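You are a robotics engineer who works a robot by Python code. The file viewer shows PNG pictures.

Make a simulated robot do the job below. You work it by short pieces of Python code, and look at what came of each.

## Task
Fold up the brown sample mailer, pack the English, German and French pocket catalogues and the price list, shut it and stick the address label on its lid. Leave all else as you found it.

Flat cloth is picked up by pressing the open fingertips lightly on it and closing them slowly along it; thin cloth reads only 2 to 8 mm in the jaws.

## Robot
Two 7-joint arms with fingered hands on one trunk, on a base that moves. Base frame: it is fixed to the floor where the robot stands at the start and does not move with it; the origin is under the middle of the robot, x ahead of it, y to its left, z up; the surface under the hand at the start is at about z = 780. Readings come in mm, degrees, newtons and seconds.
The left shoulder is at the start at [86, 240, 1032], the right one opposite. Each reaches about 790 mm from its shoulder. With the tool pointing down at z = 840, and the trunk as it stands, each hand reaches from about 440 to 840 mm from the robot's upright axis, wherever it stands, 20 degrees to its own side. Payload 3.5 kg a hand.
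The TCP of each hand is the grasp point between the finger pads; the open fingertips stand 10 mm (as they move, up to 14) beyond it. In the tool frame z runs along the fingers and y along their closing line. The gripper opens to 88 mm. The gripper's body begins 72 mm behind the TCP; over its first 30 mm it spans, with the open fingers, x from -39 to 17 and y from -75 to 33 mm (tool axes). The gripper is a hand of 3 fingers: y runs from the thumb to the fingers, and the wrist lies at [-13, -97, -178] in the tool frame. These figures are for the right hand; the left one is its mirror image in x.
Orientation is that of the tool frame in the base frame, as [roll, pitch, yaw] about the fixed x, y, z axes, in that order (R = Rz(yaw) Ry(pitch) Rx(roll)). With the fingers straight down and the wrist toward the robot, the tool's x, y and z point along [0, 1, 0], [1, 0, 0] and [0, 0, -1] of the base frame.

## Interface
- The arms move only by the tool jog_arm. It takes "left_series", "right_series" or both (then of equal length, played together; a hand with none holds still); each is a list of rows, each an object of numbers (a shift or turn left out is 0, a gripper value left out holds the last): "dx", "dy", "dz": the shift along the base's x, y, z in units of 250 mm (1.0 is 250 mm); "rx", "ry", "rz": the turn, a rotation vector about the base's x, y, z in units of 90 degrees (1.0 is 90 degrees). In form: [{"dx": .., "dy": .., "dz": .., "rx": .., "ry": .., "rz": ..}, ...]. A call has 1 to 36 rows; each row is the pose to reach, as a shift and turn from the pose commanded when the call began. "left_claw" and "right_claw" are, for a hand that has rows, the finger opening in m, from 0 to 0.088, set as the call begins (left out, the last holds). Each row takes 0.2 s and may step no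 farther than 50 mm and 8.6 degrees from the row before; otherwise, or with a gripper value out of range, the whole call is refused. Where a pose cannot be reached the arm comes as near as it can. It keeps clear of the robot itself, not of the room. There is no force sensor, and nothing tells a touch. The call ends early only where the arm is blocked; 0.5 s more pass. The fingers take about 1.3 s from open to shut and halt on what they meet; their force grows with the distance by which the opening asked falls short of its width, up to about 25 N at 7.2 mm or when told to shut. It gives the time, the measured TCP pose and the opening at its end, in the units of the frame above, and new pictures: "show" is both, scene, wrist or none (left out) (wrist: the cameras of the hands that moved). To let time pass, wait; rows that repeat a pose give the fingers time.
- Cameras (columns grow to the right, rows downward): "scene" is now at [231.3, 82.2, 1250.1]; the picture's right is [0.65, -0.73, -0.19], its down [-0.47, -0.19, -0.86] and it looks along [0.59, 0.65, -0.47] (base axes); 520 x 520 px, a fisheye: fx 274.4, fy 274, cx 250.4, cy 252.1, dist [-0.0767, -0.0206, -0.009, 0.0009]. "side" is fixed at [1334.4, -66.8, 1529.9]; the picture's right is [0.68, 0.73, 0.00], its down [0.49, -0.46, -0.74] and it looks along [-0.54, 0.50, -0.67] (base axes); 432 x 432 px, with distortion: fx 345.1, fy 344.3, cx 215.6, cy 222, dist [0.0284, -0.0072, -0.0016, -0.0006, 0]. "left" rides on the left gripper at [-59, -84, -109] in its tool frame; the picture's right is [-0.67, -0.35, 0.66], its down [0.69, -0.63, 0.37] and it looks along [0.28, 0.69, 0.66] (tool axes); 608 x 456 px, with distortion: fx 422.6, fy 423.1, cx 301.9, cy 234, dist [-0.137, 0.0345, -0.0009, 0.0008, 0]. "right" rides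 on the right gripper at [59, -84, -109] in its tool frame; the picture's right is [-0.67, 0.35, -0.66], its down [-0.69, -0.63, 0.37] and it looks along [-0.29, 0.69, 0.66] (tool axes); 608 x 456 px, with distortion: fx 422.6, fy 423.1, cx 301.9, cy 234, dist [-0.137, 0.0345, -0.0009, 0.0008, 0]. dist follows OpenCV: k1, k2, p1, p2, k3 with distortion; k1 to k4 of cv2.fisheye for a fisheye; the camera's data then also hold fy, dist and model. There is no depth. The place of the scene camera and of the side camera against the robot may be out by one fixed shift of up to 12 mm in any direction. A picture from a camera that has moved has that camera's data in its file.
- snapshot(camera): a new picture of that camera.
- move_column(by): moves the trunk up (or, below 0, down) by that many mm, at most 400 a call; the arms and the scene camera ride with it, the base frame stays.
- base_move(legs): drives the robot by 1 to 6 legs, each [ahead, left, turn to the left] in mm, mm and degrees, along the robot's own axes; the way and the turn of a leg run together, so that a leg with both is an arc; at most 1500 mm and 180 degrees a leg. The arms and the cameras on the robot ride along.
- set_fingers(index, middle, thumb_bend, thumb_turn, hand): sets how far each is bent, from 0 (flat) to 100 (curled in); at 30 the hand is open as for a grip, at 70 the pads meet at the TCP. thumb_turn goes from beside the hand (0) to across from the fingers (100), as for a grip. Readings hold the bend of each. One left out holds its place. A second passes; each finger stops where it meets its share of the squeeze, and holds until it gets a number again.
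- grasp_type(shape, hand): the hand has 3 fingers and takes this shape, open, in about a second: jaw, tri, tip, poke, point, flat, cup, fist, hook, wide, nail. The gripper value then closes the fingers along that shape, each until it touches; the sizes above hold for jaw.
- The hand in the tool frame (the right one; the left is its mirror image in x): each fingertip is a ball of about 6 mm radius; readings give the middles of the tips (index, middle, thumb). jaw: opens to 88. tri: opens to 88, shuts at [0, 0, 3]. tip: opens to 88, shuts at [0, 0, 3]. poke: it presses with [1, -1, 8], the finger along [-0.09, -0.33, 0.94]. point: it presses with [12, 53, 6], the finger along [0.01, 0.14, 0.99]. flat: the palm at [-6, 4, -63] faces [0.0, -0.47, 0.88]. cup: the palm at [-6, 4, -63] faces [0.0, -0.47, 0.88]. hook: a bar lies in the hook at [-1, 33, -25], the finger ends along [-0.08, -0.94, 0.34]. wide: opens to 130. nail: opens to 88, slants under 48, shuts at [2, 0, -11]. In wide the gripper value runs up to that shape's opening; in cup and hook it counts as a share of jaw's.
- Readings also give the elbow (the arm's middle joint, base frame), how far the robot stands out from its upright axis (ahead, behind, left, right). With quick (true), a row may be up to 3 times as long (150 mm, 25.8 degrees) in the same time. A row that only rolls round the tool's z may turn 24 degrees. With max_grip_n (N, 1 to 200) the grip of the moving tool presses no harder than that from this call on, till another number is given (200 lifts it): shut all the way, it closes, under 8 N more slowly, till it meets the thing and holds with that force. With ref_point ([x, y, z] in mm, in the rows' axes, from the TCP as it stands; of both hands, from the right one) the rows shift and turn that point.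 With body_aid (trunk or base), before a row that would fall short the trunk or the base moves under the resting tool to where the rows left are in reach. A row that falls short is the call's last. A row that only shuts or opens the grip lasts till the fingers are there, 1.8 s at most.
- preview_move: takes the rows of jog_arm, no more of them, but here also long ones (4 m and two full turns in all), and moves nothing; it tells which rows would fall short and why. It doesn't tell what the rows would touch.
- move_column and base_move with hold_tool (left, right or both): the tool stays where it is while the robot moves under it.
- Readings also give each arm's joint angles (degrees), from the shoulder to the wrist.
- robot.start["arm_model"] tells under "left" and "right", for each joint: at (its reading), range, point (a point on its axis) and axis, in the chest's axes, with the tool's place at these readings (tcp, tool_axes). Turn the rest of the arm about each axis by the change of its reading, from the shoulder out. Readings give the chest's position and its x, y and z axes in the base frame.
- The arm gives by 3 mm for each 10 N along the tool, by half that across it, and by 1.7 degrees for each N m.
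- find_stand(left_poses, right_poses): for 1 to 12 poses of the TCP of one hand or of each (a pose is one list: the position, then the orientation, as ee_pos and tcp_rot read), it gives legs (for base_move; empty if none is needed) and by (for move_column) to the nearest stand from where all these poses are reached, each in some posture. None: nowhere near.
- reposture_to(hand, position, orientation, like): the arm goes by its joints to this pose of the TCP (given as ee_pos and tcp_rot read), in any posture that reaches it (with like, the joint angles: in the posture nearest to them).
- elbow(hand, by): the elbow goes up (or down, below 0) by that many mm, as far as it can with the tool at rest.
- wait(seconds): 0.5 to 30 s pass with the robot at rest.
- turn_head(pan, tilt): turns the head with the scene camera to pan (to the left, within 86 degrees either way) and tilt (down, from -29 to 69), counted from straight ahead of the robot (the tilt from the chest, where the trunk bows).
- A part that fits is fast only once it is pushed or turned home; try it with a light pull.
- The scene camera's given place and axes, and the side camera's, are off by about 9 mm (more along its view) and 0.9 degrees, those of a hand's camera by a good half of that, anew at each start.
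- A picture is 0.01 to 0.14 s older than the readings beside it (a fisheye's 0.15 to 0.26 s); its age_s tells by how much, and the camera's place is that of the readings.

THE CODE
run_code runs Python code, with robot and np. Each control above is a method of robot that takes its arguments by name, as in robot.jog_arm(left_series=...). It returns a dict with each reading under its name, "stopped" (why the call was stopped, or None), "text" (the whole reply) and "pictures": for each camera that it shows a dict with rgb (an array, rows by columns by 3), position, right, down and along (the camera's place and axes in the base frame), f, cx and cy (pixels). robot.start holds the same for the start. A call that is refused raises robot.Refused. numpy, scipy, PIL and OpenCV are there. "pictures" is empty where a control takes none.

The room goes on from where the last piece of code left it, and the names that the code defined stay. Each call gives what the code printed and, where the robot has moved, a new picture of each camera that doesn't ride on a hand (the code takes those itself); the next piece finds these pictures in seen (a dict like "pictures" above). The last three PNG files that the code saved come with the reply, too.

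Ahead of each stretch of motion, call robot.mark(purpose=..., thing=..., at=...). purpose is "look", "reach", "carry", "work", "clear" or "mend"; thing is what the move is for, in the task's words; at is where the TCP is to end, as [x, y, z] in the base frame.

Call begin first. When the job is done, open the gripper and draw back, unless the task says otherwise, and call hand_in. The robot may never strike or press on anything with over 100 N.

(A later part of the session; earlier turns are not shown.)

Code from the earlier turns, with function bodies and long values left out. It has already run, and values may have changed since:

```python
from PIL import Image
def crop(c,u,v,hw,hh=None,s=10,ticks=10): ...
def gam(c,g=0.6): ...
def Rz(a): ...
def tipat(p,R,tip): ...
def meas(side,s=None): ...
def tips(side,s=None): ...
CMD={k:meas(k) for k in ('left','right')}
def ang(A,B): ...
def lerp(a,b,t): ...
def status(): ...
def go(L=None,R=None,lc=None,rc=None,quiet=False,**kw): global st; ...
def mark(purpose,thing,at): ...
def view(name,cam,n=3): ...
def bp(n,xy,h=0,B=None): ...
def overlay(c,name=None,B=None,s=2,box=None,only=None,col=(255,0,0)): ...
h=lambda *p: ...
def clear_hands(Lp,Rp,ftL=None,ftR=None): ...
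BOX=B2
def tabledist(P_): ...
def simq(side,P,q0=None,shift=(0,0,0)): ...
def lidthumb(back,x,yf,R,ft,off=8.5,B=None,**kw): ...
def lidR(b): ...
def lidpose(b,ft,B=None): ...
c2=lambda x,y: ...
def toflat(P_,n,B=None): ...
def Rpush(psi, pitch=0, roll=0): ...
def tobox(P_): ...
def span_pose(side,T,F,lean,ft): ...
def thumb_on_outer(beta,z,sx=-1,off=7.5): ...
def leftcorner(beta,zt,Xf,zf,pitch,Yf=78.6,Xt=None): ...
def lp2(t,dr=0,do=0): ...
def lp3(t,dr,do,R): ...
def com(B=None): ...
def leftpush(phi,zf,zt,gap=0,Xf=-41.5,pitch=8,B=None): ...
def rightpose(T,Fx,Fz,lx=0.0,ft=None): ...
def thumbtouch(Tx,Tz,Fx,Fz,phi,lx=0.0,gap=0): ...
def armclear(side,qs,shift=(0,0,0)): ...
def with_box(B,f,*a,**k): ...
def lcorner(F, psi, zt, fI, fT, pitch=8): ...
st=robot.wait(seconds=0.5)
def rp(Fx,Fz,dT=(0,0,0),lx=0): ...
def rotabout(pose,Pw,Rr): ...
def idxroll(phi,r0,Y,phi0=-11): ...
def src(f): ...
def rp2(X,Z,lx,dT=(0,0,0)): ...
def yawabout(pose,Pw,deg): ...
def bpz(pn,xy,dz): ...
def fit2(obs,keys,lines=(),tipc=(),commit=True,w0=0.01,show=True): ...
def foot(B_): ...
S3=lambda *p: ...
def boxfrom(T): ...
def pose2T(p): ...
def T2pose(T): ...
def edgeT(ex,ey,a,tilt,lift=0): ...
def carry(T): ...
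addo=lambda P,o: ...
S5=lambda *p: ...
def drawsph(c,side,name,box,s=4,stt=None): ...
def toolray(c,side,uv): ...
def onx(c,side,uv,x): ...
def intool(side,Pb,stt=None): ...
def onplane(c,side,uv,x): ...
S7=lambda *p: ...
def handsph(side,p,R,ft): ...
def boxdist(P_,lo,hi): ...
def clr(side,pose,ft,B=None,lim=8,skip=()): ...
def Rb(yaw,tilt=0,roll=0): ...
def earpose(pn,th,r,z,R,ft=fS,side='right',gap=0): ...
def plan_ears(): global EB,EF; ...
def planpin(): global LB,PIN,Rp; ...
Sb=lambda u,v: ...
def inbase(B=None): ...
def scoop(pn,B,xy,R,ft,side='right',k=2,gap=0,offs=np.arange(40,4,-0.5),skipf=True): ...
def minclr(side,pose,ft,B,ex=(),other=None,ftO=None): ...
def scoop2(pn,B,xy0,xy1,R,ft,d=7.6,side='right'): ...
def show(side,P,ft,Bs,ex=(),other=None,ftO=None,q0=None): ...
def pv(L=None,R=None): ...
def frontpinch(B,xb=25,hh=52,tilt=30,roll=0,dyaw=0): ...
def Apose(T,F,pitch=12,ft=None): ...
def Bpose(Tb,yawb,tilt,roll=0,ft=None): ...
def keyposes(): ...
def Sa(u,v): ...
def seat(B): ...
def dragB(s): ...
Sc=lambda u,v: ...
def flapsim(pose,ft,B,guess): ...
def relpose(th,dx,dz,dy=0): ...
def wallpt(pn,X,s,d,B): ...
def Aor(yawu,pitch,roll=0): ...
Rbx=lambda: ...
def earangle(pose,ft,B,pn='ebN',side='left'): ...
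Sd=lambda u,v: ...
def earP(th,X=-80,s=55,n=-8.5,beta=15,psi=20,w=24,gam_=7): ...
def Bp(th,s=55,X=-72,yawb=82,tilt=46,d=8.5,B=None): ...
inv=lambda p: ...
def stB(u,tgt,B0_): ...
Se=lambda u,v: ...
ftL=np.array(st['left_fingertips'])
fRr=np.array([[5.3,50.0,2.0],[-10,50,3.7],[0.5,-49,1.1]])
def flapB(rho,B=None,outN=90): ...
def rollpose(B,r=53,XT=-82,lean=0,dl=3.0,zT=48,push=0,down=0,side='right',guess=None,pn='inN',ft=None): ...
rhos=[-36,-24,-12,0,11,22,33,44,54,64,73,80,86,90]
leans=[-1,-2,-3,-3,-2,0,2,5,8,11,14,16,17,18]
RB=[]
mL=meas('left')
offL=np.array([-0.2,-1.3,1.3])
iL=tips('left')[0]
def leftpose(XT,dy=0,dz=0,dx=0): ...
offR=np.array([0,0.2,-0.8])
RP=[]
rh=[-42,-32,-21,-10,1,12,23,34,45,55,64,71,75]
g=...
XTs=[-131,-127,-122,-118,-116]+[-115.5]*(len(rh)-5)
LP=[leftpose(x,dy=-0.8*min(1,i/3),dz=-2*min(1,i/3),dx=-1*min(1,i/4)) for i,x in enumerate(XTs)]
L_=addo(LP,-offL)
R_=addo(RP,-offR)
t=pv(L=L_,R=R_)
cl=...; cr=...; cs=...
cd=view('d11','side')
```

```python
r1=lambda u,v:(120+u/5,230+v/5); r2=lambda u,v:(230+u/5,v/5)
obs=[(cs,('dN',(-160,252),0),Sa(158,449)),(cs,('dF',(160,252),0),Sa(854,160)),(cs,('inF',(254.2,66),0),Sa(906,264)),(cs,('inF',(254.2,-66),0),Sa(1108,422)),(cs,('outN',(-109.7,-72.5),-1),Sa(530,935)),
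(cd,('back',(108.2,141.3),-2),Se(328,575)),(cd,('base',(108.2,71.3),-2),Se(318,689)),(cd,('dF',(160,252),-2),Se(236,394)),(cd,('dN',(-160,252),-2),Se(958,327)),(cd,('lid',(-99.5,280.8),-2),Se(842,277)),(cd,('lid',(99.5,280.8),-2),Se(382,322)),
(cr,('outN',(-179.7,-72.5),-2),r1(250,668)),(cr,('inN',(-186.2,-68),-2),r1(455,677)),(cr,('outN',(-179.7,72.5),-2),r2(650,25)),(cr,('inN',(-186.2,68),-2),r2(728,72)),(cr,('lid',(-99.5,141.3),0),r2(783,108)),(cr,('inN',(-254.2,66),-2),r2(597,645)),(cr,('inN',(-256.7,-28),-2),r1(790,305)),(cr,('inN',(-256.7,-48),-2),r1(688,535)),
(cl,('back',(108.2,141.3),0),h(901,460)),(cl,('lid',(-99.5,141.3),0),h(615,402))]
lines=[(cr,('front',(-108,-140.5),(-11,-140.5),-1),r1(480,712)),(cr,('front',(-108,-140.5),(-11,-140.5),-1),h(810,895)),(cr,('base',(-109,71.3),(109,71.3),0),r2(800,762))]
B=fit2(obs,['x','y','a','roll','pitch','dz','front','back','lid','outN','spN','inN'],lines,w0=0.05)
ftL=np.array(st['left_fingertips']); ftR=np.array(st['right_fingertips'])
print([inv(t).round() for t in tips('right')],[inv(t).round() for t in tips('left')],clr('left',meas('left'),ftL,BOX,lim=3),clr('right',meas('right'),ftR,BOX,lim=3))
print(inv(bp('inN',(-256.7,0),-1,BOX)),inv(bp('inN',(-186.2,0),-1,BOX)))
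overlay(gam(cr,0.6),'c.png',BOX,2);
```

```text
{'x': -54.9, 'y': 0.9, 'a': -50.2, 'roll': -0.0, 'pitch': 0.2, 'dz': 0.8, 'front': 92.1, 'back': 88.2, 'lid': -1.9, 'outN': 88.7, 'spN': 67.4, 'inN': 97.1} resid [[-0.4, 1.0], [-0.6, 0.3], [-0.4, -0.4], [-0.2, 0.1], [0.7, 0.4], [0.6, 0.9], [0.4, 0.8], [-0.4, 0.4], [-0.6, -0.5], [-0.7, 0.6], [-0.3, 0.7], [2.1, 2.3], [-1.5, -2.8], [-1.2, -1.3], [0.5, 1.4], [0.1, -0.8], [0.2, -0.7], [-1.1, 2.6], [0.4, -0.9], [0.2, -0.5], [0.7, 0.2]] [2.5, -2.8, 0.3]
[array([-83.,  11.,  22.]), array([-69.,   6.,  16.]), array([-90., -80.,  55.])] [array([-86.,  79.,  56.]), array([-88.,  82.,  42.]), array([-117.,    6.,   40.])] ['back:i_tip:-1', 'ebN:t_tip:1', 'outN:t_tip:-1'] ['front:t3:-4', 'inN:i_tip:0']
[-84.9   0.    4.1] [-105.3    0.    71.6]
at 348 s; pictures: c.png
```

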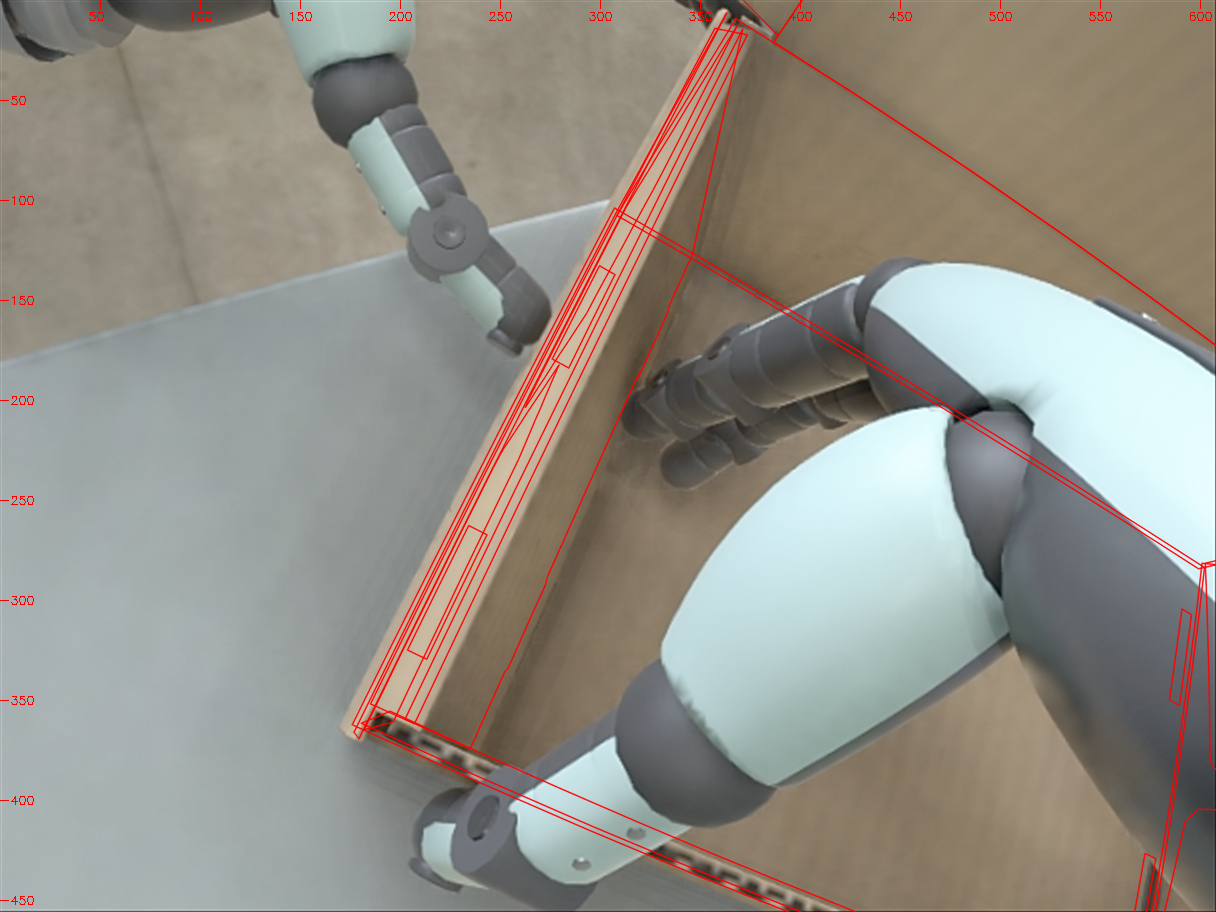

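```python
Bfit=dict(BOX); BOX.update(flapB(75))
g=RP[-1]; RP2=[]
for rho,pu,dn in [(77,0,0),(81,0,0),(86,0.5,0),(90,1.5,0.5),(90,3.5,1),(90,5,1.5)]:
    g=rollpose(flapB(rho),lean=np.interp(rho,rhos,leans),guess=g,dl=3.5,push=pu,down=dn); RP2.append(g)
LP2=[leftpose(x,dy=dy,dz=-2,dx=-1+dx) for x,dy,dx in [(-115,-2.2,0),(-114.5,-3.3,0),(-114,-3.3,0),(-113,-3.3,0.3),(-112,-3.3,0.6),(-111,-3.3,1)]]
print([tobox(RP2[-1][0]+RP2[-1][1]@f).round(1) for f in fRr])
mark('work','sample mailer: press the left inner wall out against the ears',RP2[-1][0])
go(L=addo(LP2,-offL),R=addo(RP2,-offR)); BOX.update(flapB(90,dict(Bfit,roll=0,pitch=0,dz=0)))
cl=view('l12','left'); cr=view('r12','right')
overlay(gam(cr,0.6),'c.png',BOX,2); Image.fromarray(crop(gam(cr,0.55),270,220,130,180,3,ticks=20)).save('a.png')
print([inv(t).round(1) for t in tips('right')],[inv(t).round(1) for t in tips('left')])
```

```text
[array([-101.3,    1.8,   15.6]), array([-87.3,   0.3,   9.5]), array([-86.5, -86.3,  58.6])]
  >> left joints allow a turn about the tool's z of: [310.0, -150.0]
  >> right joints allow a turn about the tool's z of: [90.0, -70.0]
left tcp [-87.6 107.4 830.2] off [-0.7  0.4  1.4] ang 0.6 w 68.2 q [ 33.  63. -62. 108.  95.  36.  22.] elbow [-415.  424.  970.]
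    tips [[-50.0, 118.6, 839.3], [-48.9, 120.7, 826.2], [-125.6, 90.4, 823.6]] tool [[-4.6, 39.9, 2.8], [8.7, 40.0, 3.6], [0.9, -42.1, 1.9]] [39.0, 39.0, 39.0, 99.0]
right tcp [-141.5   43.8  820.8] off [ 2.2 -2.5 -0.2] ang 0.7 w 74.9 q [  67.   10.  -46.   76.   93. -105.   63.] elbow [-251. -260.  961.]
    tips [[-118.1, 72.2, 800.8], [-105.8, 67.1, 792.5], [-174.1, 14.5, 841.9]] tool [[3.0, 41.7, 3.3], [-10.3, 49.9, 4.0], [1.8, -48.6, 0.7]] [37.0, 30.0, 38.0, 97.0]
[array([-95.3,  -2.9,  18.4]), array([-83.4,   3.2,  10.1]), array([-86.8, -82.9,  59.5])] [array([-87.3,  79.1,  56.9]), array([-88.2,  81.3,  43.8]), array([-114.1,    3. ,   41.2])]
at 351 s; pictures: scene, side, c.png, a.png
```

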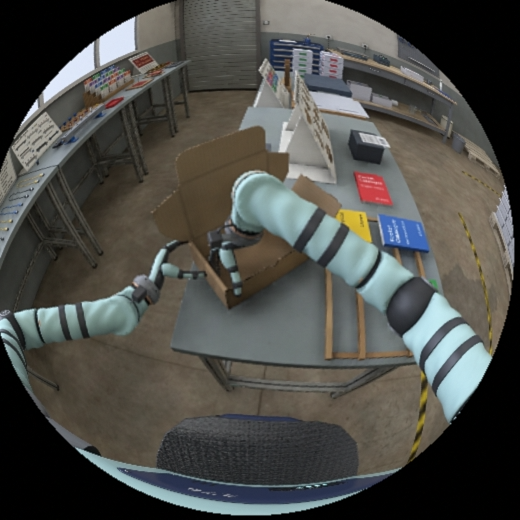

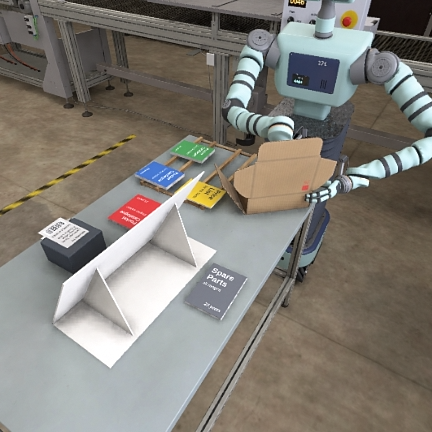

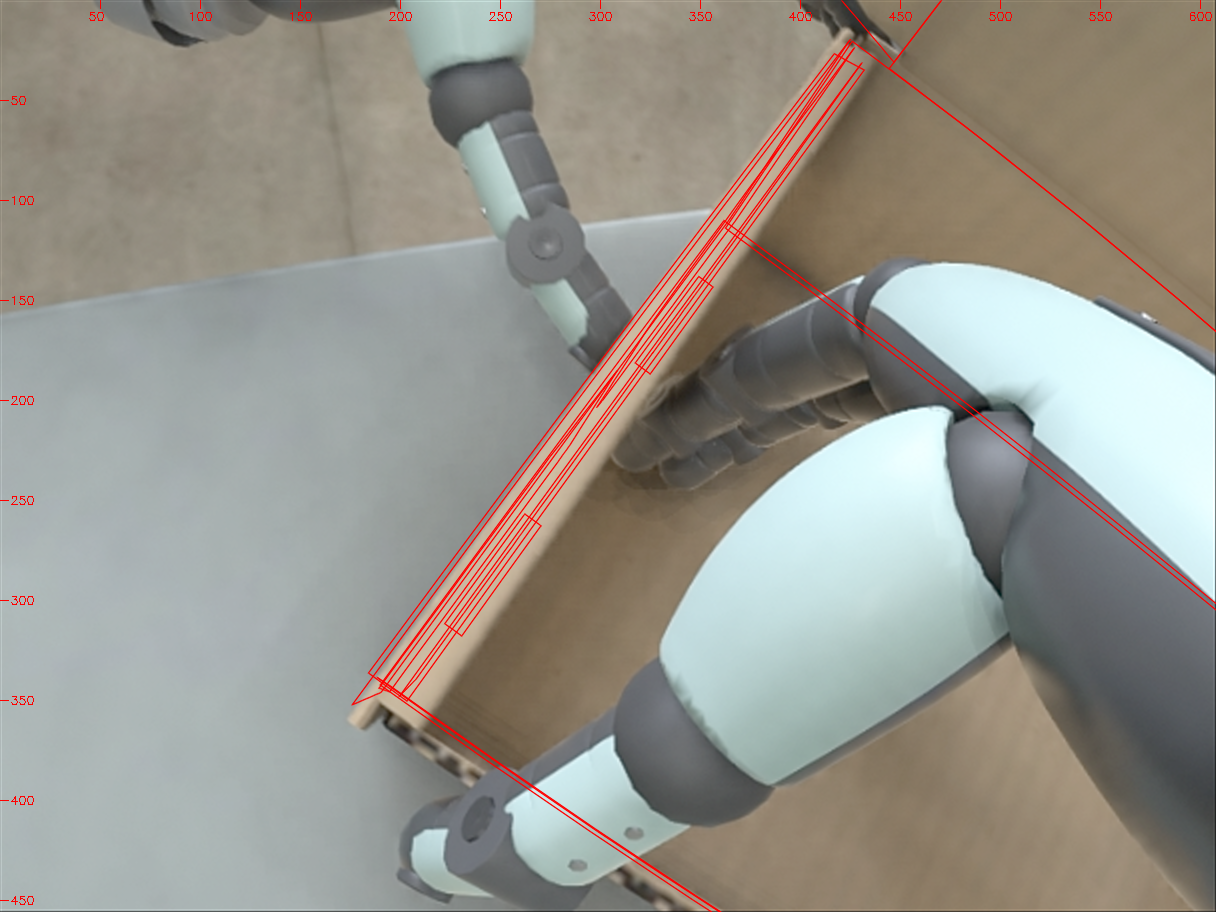

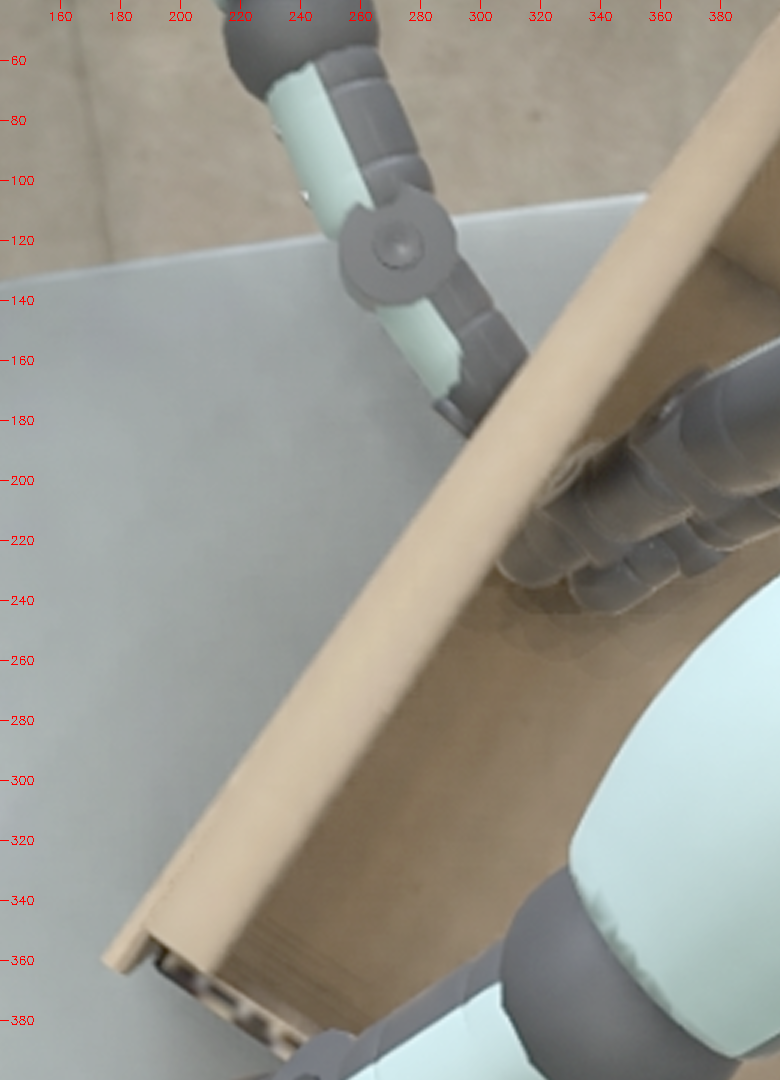

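```python
cs=view('s12','scene'); cr=view('r12','right',5); cl=view('l12','left',5)
Image.fromarray(np.hstack([crop(gam(cr,0.55),205,355,45,45,8,ticks=10),crop(gam(cr,0.55),425,40,40,45,8,ticks=10)[:720]])).save('a.png') if False else None
a=crop(gam(cr,0.55),205,355,45,40,8,ticks=10); b=crop(gam(cr,0.55),425,40,40,40,8,ticks=10)
Image.fromarray(np.hstack([a,b])).save('a.png')
Image.fromarray(crop(gam(cl,0.6),304,228,304,228,2,ticks=50)).save('b.png')
Image.fromarray(crop(gam(cs,0.6),215,275,40,40,12,ticks=10)).save('c.png'); status()
```

```text
left tcp [-87.6 107.4 830.2] off [-0.7  0.4  1.4] ang 0.6 w 68.2 q [ 33.  63. -62. 108.  95.  36.  22.] elbow [-415.  424.  970.]
    tips [[-50.0, 118.6, 839.3], [-48.9, 120.7, 826.2], [-125.6, 90.4, 823.6]] tool [[-4.6, 39.9, 2.8], [8.7, 40.0, 3.6], [0.9, -42.1, 1.9]] [39.0, 39.0, 39.0, 99.0]
right tcp [-141.5   43.8  820.8] off [ 2.2 -2.5 -0.2] ang 0.7 w 74.9 q [  67.   10.  -46.   76.   93. -105.   63.] elbow [-251. -260.  961.]
    tips [[-118.1, 72.2, 800.8], [-105.8, 67.1, 792.5], [-174.1, 14.5, 841.9]] tool [[3.0, 41.7, 3.3], [-10.3, 49.9, 4.0], [1.8, -48.6, 0.7]] [37.0, 30.0, 38.0, 97.0]
at 355 s; pictures: a.png, b.png, c.png
```

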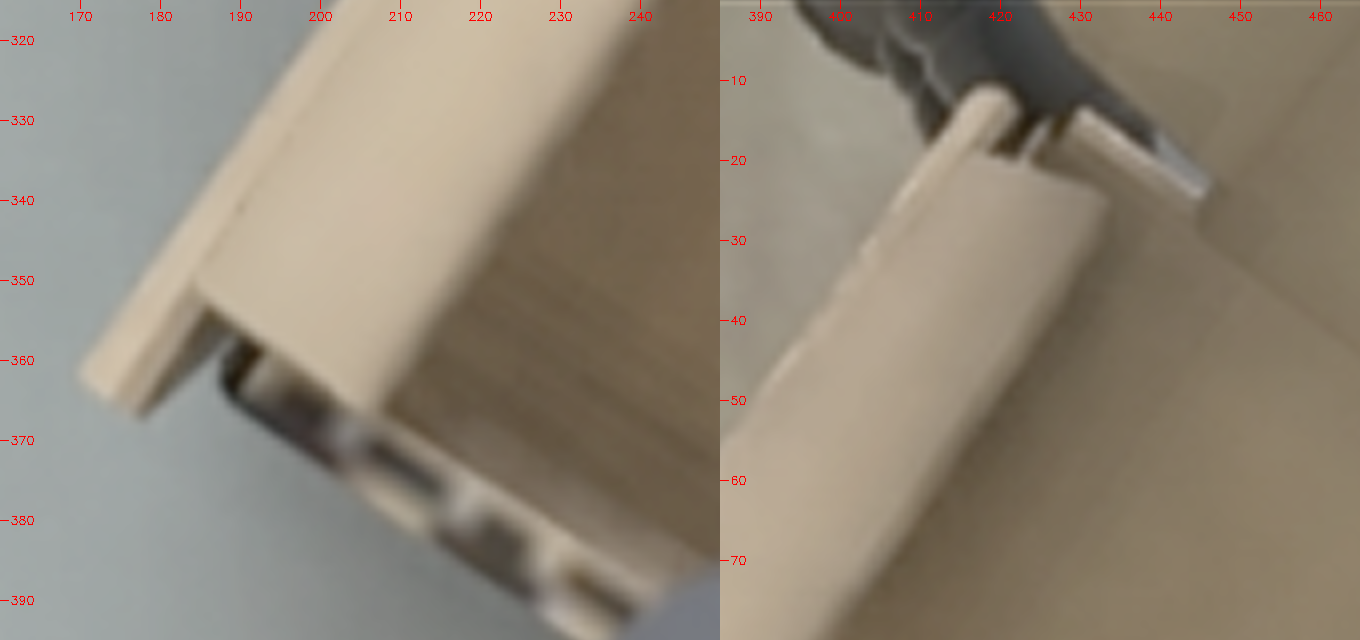

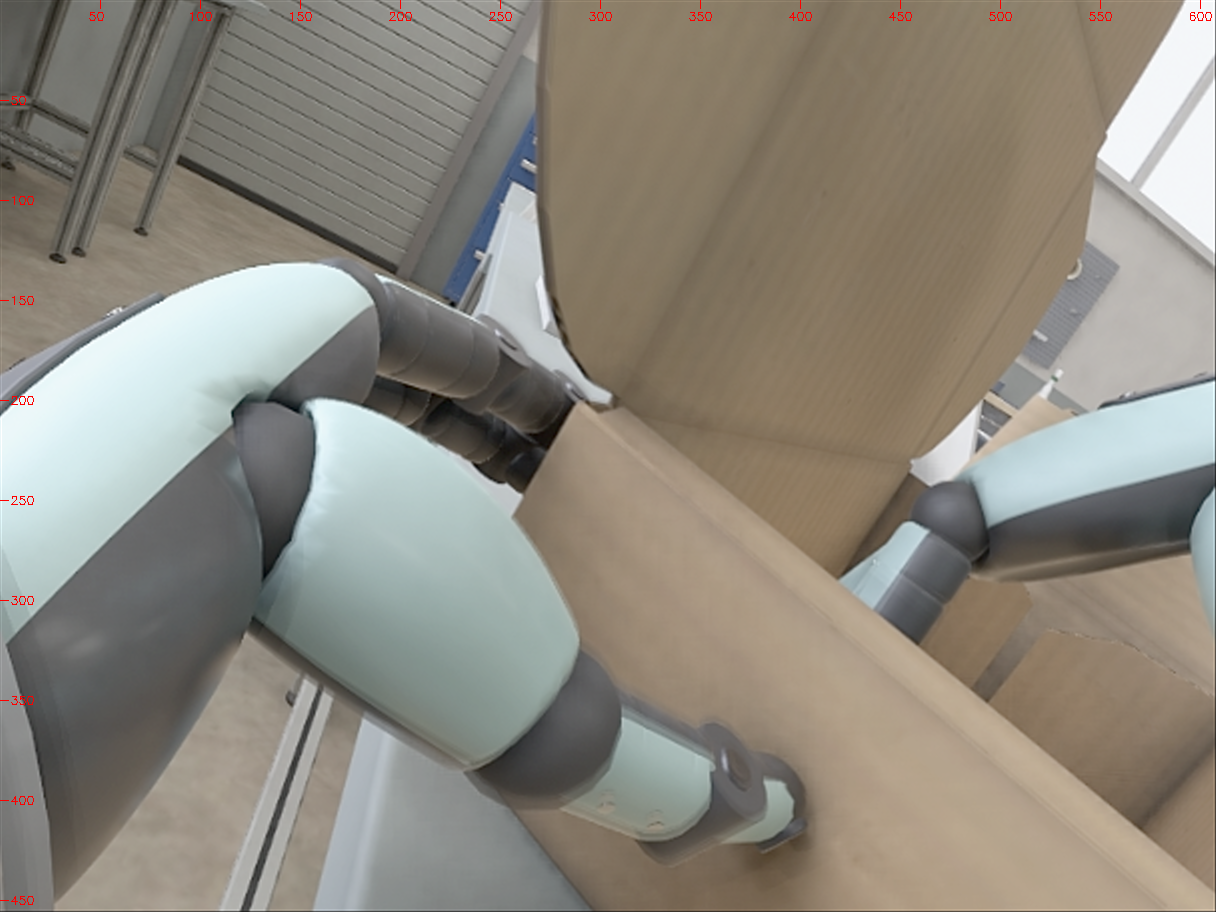

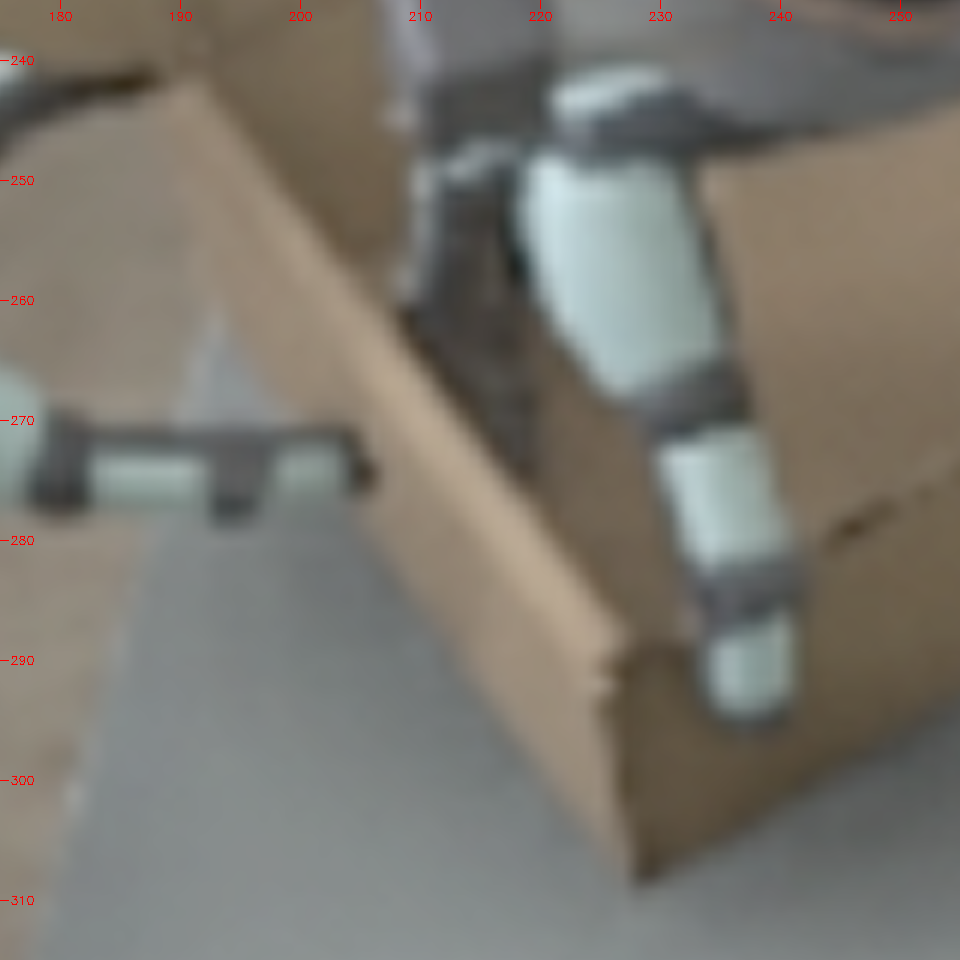

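```python
Bnow=dict(BOX); BOX.update(flapB(90))
g=RP2[-1]; RP3=[]
for pu,dn,ln in [(7,2,17),(8.5,3.5,16),(9,5.5,15),(9,7.5,14.5),(9,9,14)]:
    g=rollpose(flapB(90),lean=ln,guess=g,dl=3.5,push=pu,down=dn); RP3.append(g)
LP3=[leftpose(x,dy=-4.3,dz=-2,dx=dx) for x,dx in [(-109.5,0.5),(-108,1),(-108,1),(-108,1),(-108,1)]]
print([tobox(RP3[-1][0]+RP3[-1][1]@f).round(1) for f in fRr])
mark('work','sample mailer: press the left inner wall down into its slots',RP3[-1][0])
go(L=addo(LP3,-offL),R=addo(RP3,-offR)); BOX.update(Bnow)
cr=view('r13','right',4)
print([inv(t).round(1) for t in tips('right')],[inv(t).round(1) for t in tips('left')])
Image.fromarray(crop(gam(cr,0.6),304,228,304,228,2,ticks=50)).save('c.png')
a=crop(gam(cr,0.55),205,345,45,40,8,ticks=10); b=crop(gam(cr,0.55),435,40,40,40,8,ticks=10)
Image.fromarray(np.hstack([a,b])).save('a.png')
print([l for l in st['text'].split('\n')][:6])
```

```text
[array([-105.3,   -6. ,    8.1]), array([-90.8,  -6.3,   3. ]), array([-83.7, -87.4,  60.4])]
  >> left joints allow a turn about the tool's z of: [300.0, -150.0]
  >> right joints allow a turn about the tool's z of: [80.0, -60.0]
left tcp [-90.1 106.1 829.9] off [-3.3  1.5  1.1] ang 1.0 w 67.6 q [ 33.  62. -62. 109.  97.  37.  19.] elbow [-418.  428.  971.]
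    tips [[-53.3, 117.0, 839.5], [-51.7, 120.1, 826.1], [-128.0, 87.7, 823.9]] tool [[-5.1, 39.1, 3.3], [8.7, 40.0, 3.6], [-0.1, -42.5, 2.4]] [40.0, 39.0, 39.0, 98.0]
right tcp [-141.4   42.1  820.4] off [ 5.9 -2.3  2.1] ang 2.0 w 74.7 q [  72.    8.  -49.   70.   97. -111.   61.] elbow [-242. -242.  978.]
    tips [[-121.8, 70.9, 796.5], [-108.6, 65.8, 788.9], [-168.7, 11.6, 844.5]] tool [[3.8, 41.9, 3.8], [-10.0, 50.1, 4.1], [-0.1, -47.5, 0.5]] [37.0, 30.0, 38.0, 97.0]
[array([-96.6,  -6.6,  14.1]), array([-84.3,   0.2,   6.5]), array([-81.1, -80.6,  62.1])] [array([-88.2,  75.5,  57.1]), array([-89.5,  78.8,  43.7]), array([-113.5,   -0.6,   41.5])]
['t: 356.8', 'left_ee_pos: [873.1, 801.2, 829.9]', 'left_tcp_rot: [143.8, 77.0, 4.2]', 'left_gripper_width: 67.6', 'left_shape: jaw', 'left_bend: [40.0, 39.0, 39.0, 98.0]']
at 358 s; pictures: scene, side, c.png, a.png
```

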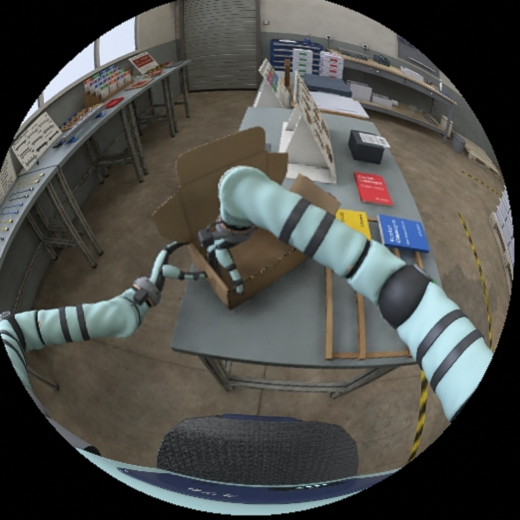

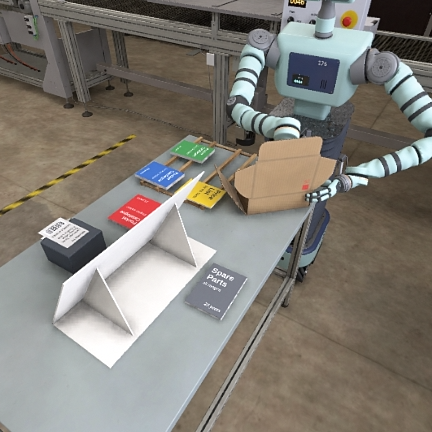

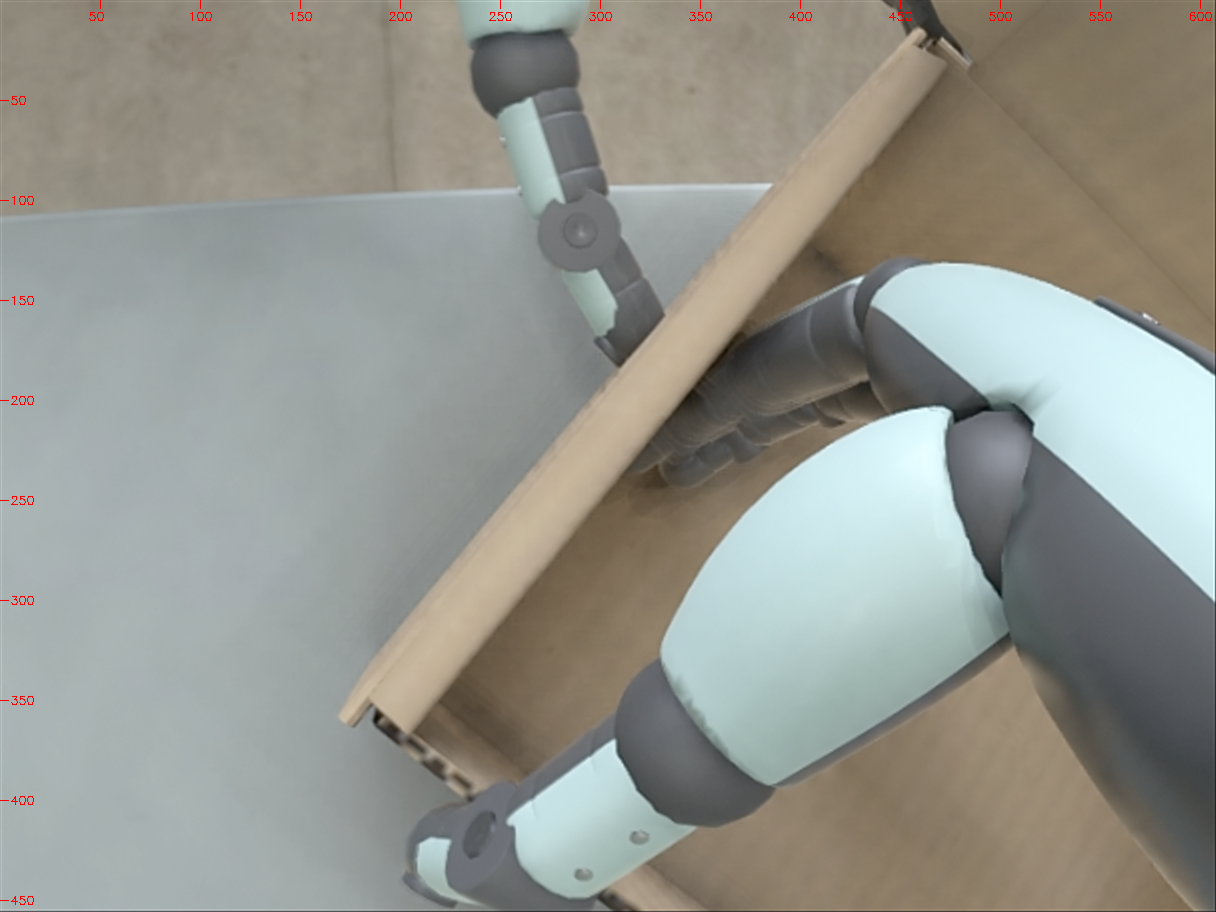

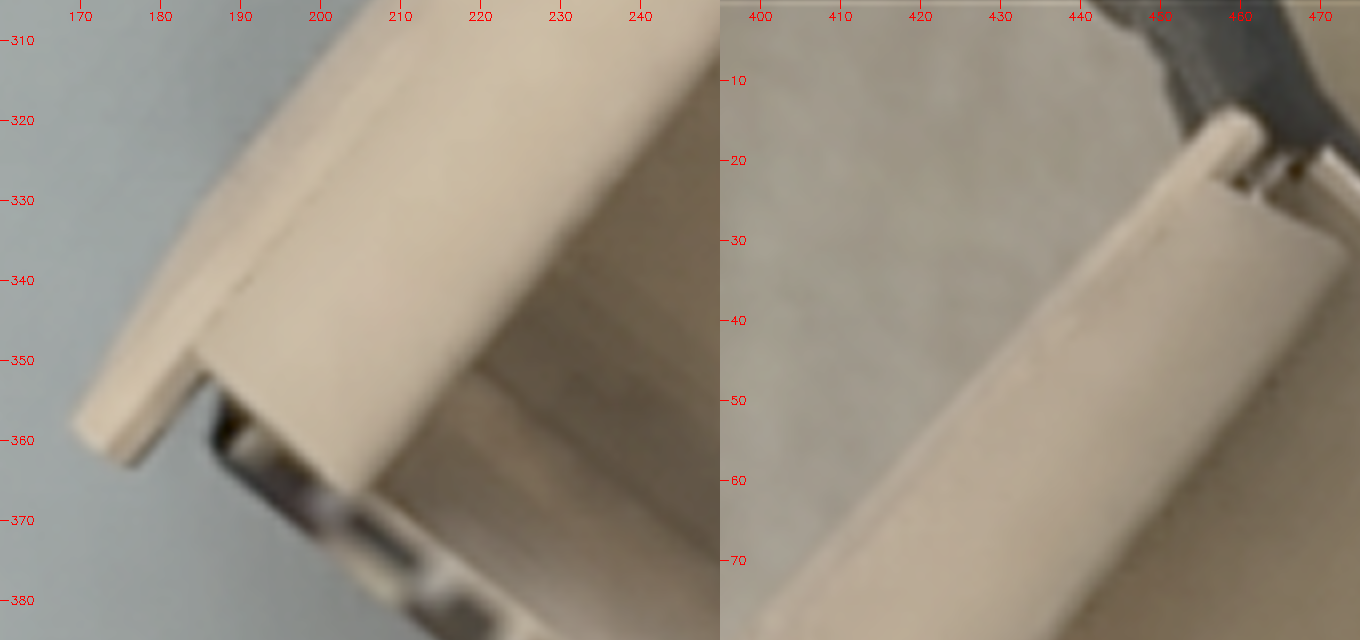

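```python
cd=view('d13','side'); cs=view('s13','scene'); cr=view('r13','right',3); cl=view('l13','left',3)
Image.fromarray(crop(cd,280,175,80,60,7,ticks=20)).save('b.png')
Image.fromarray(crop(gam(cs,0.7),235,222,115,100,5,ticks=20)).save('a.png')
Image.fromarray(crop(gam(cr,0.6),304,228,304,228,2,ticks=50)).save('c.png')
st2=robot.wait(seconds=0.5) if False else None
print((Rbx().T@meas('right')[1]).round(2))
```

```text
[[-1.  -0.1 -0.2]
 [-0.   0.8 -0.5]
 [ 0.2 -0.5 -0.8]]
at 361 s; pictures: b.png, a.png, c.png
```

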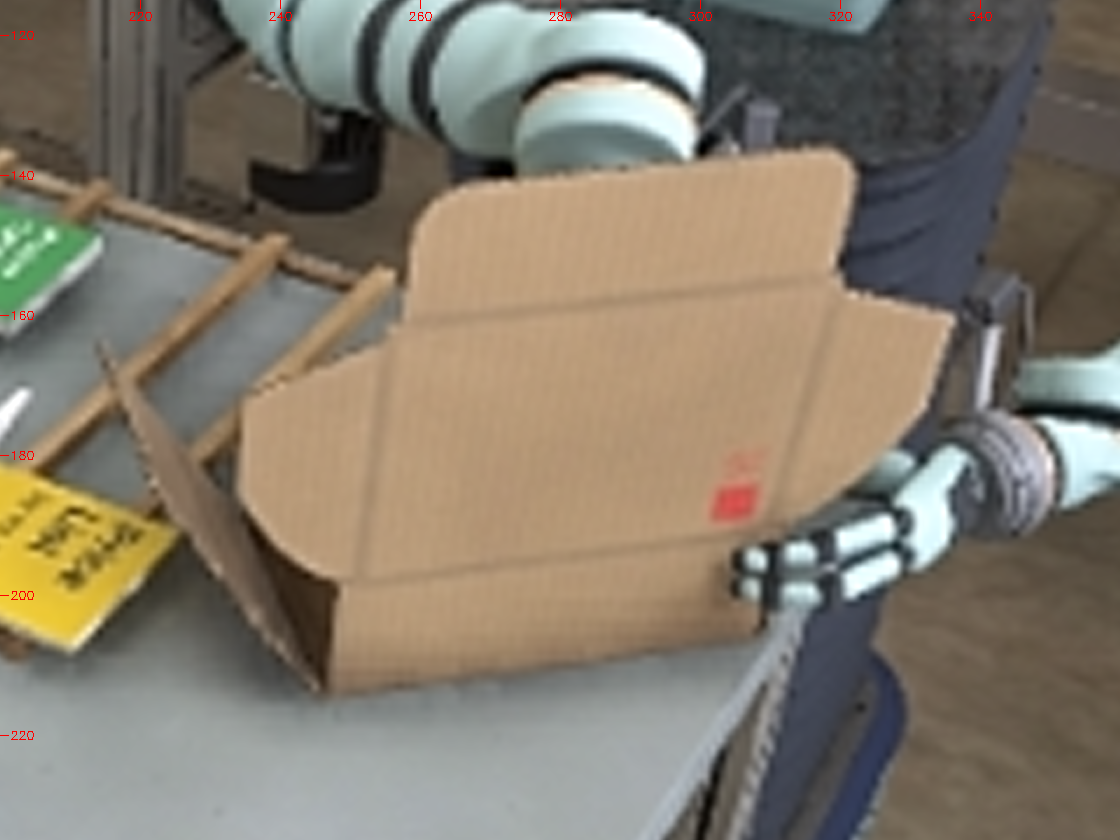

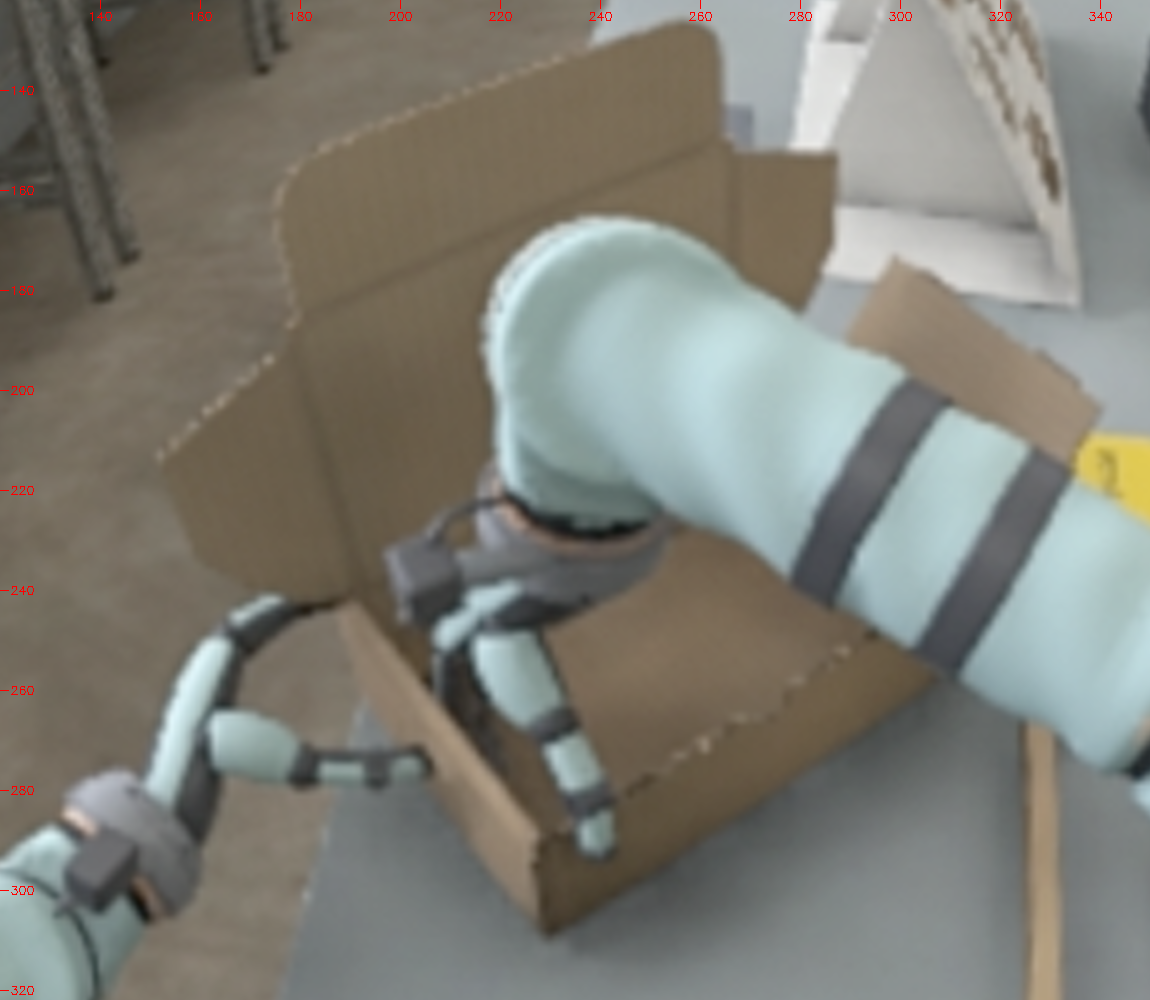

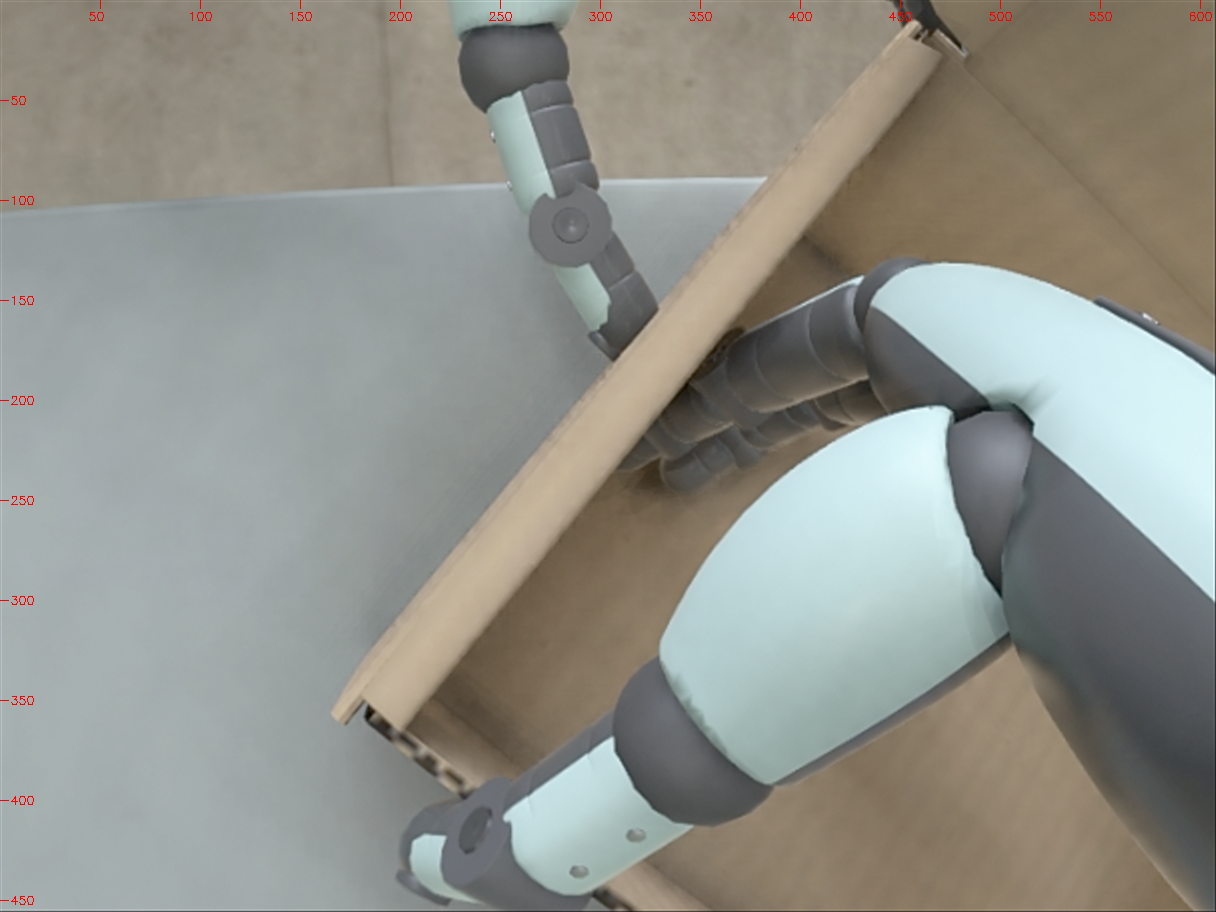

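```python
obs=[(cs,('dN',(-160,252),0),Sa(158,458)),(cs,('dF',(160,252),0),Sa(836,153)),(cs,('inF',(254.2,66),0),Sa(896,257)),(cs,('inF',(254.2,-66),0),Sa(1102,408)),(cs,('outN',(-109.7,-72.5),-1),Sa(548,940)),
(cd,('back',(108.2,141.3),-2),Se(340,583)),(cd,('base',(108.2,71.3),-2),Se(324,697)),(cd,('dF',(160,252),-2),Se(244,402)),(cd,('dN',(-160,252),-2),Se(955,316)),(cd,('lid',(-99.5,280.8),-2),Se(843,273)),(cd,('lid',(99.5,280.8),-2),Se(390,326)),
(cr,('outN',(-179.7,-72.5),-1),h(338,719)),(cr,('inN',(-186.2,-68),-2),h(403,731)),(cr,('outN',(-179.7,72.5),-1),h(916,22)),(cr,('inN',(-186.2,68),-2),h(942,53)),(cr,('lid',(-99.5,141.3),0),h(962,62))]
lines=[(cr,('front',(-108,-140.5),(-11,-140.5),-1),h(430,760)),(cr,('front',(-108,-140.5),(-11,-140.5),-1),h(622,903)),(cr,('base',(-109,71.3),(109,71.3),0),h(830,260)),(cr,('back',(-99,141.3),(99,141.3),0),h(1200,300))]
BOX.update(spN=70,inN=110)
B=fit2(obs,['x','y','a','roll','pitch','dz','front','back','lid','outN'],lines,w0=0.05)
ftL=np.array(st['left_fingertips']); ftR=np.array(st['right_fingertips'])
print([inv(t).round() for t in tips('right')],[inv(t).round() for t in tips('left')])
Bq=dict(BOX); mR=meas('right'); iR=tips('right')[0]
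def Rfrom(u,z):
    u=np.array(u,float); u/=np.linalg.norm(u); z=np.array(z,float); z-=u*(z@u); z/=np.linalg.norm(z); return Rbx()@np.c_[np.cross(u,z),u,z]
for u,z in [((0.13,0.45,-0.88),(-1,0.05,0)),((0.13,0.3,-0.94),(-1,0.15,0)),((0.13,0.45,-0.88),(-1,-0.15,0)),((0.16,0.3,-0.94),(-1,0.4,0))]:
    R=Rfrom(u,z); p=tipat(iR+Rbx()@[0,-6,0],R,ftR[0]); P=[tipat(iR+Rbx()@[0,-6*min(1,2*s_),0],lerp(mR,p,s_)[1],ftR[0]) for s_ in np.linspace(0.1,1,10)]
    qs=simq('right',P)
    print(round(ang(mR[1],R)),[inv(p[0]+R@f).round().tolist() for f in ftR],clr('right',p,ftR,Bq,lim=10),qs[-1][0].round(),round(qs[-1][1]))
    print('   ',[minclr('right',x,ftR,Bq,[('inN',('i_tip','i4')),('efN',('i_tip',)),('ebN',('i_tip',)),('outN',('i_tip',)),('base',('m_tip',)),('table',('m_tip',))]) for x in P])
```

```text
{'x': -53.4, 'y': -0.9, 'a': -47.6, 'roll': -0.6, 'pitch': 0.5, 'dz': 3.7, 'front': 91.6, 'back': 87.6, 'lid': -0.7, 'outN': 89.7} resid [[-0.0, -0.1], [0.0, -0.5], [-1.4, -1.5], [-0.5, -1.7], [0.6, -1.2], [-0.3, 0.5], [0.2, 0.2], [-0.6, 0.6], [-0.5, -0.6], [-0.8, 0.0], [-0.5, 0.8], [-0.7, 0.5], [-0.2, -0.8], [0.3, -0.4], [-0.1, 1.9], [0.3, -0.8]] [0.1, -0.1, 1.2, -0.9]
[array([-99.,  -2.,  10.]), array([-87.,   4.,   2.]), array([-87., -77.,  57.])] [array([-87.,  79.,  53.]), array([-88.,  82.,  40.]), array([-116.,    4.,   37.])]
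85 [[-99.0, -8.0, 9.0], [-99.0, -17.0, -4.0], [-108.0, -53.0, 86.0]] ['base:m3:-8', 'front:b3:-8', 'efN:i_tip:2', 'ebN:i_tip:10', 'outN:i_tip:4', 'spN:t_tip:8', 'inN:i_tip:-3', 'table:m4:-5'] [ 51.  15. -36.  77. 107. -87. 108.] 0
    [(-4.9, 'front:t3'), (-3.1, 'front:t3'), (-1.3, 'front:t3'), (-3.3, 'base:m4'), (-5.2, 'base:m4'), (-7.0, 'base:m4'), (-7.5, 'base:m4'), (-7.0, 'base:m4'), (-8.0, 'base:m3'), (-8.0, 'base:m3')]
93 [[-99.0, -8.0, 9.0], [-100.0, -18.0, -3.0], [-109.0, -40.0, 93.0]] ['base:m3:-8', 'front:b3:-9', 'efN:m_tip:2', 'ebN:i_tip:10', 'outN:m_tip:3', 'inN:i_tip:-3', 'table:m4:-4'] [ 54.  15. -38.  77. 108. -88. 119.] 0
    [(-4.0, 'front:t3'), (-1.2, 'front:t3'), (-2.8, 'front:t_tip'), (-3.4, 'base:m4'), (-5.2, 'base:m4'), (-6.8, 'base:m4'), (-7.5, 'base:m4'), (-7.5, 'base:m4'), (-7.1, 'base:m4'), (-8.9, 'front:b3')]
76 [[-99.0, -8.0, 9.0], [-97.0, -17.0, -4.0], [-108.0, -53.0, 87.0]] ['base:m3:-7', 'front:b1:3', 'efN:i_tip:2', 'ebN:i_tip:10', 'outN:i_tip:4', 'spN:t_tip:8', 'inN:i_tip:-3', 'table:m4:-4'] [ 58.  13. -39.  70. 112. -95. 104.] 0
    [(-4.5, 'front:t3'), (-2.4, 'front:t3'), (-1.1, 'front:t_tip'), (-2.5, 'front:t_tip'), (-4.1, 'base:m4'), (-5.7, 'base:m4'), (-7.1, 'base:m4'), (-7.5, 'base:m4'), (-7.5, 'base:m4'), (-7.3, 'base:m3')]
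104 [[-99.0, -8.0, 9.0], [-103.0, -18.0, -3.0], [-113.0, -41.0, 92.0]] ['base:m3:-8', 'front:b3:-8', 'efN:m_tip:-0', 'ebN:i_tip:10', 'outN:m_tip:0', 'inN:i_tip:-3', 'table:m4:-4'] [ 45.  16. -36.  87.  95. -78. 128.] 0
    [(-4.7, 'front:t3'), (-2.7, 'front:t3'), (-1.9, 'base:m4'), (-5.7, 'outN:t_tip'), (-6.2, 'base:m4'), (-7.5, 'base:m4'), (-7.5, 'base:m4'), (-8.6, 'front:b3'), (-16.0, 'front:b3'), (-8.0, 'base:m3')]
at 361 s; pictures: none, as the robot has not moved
```

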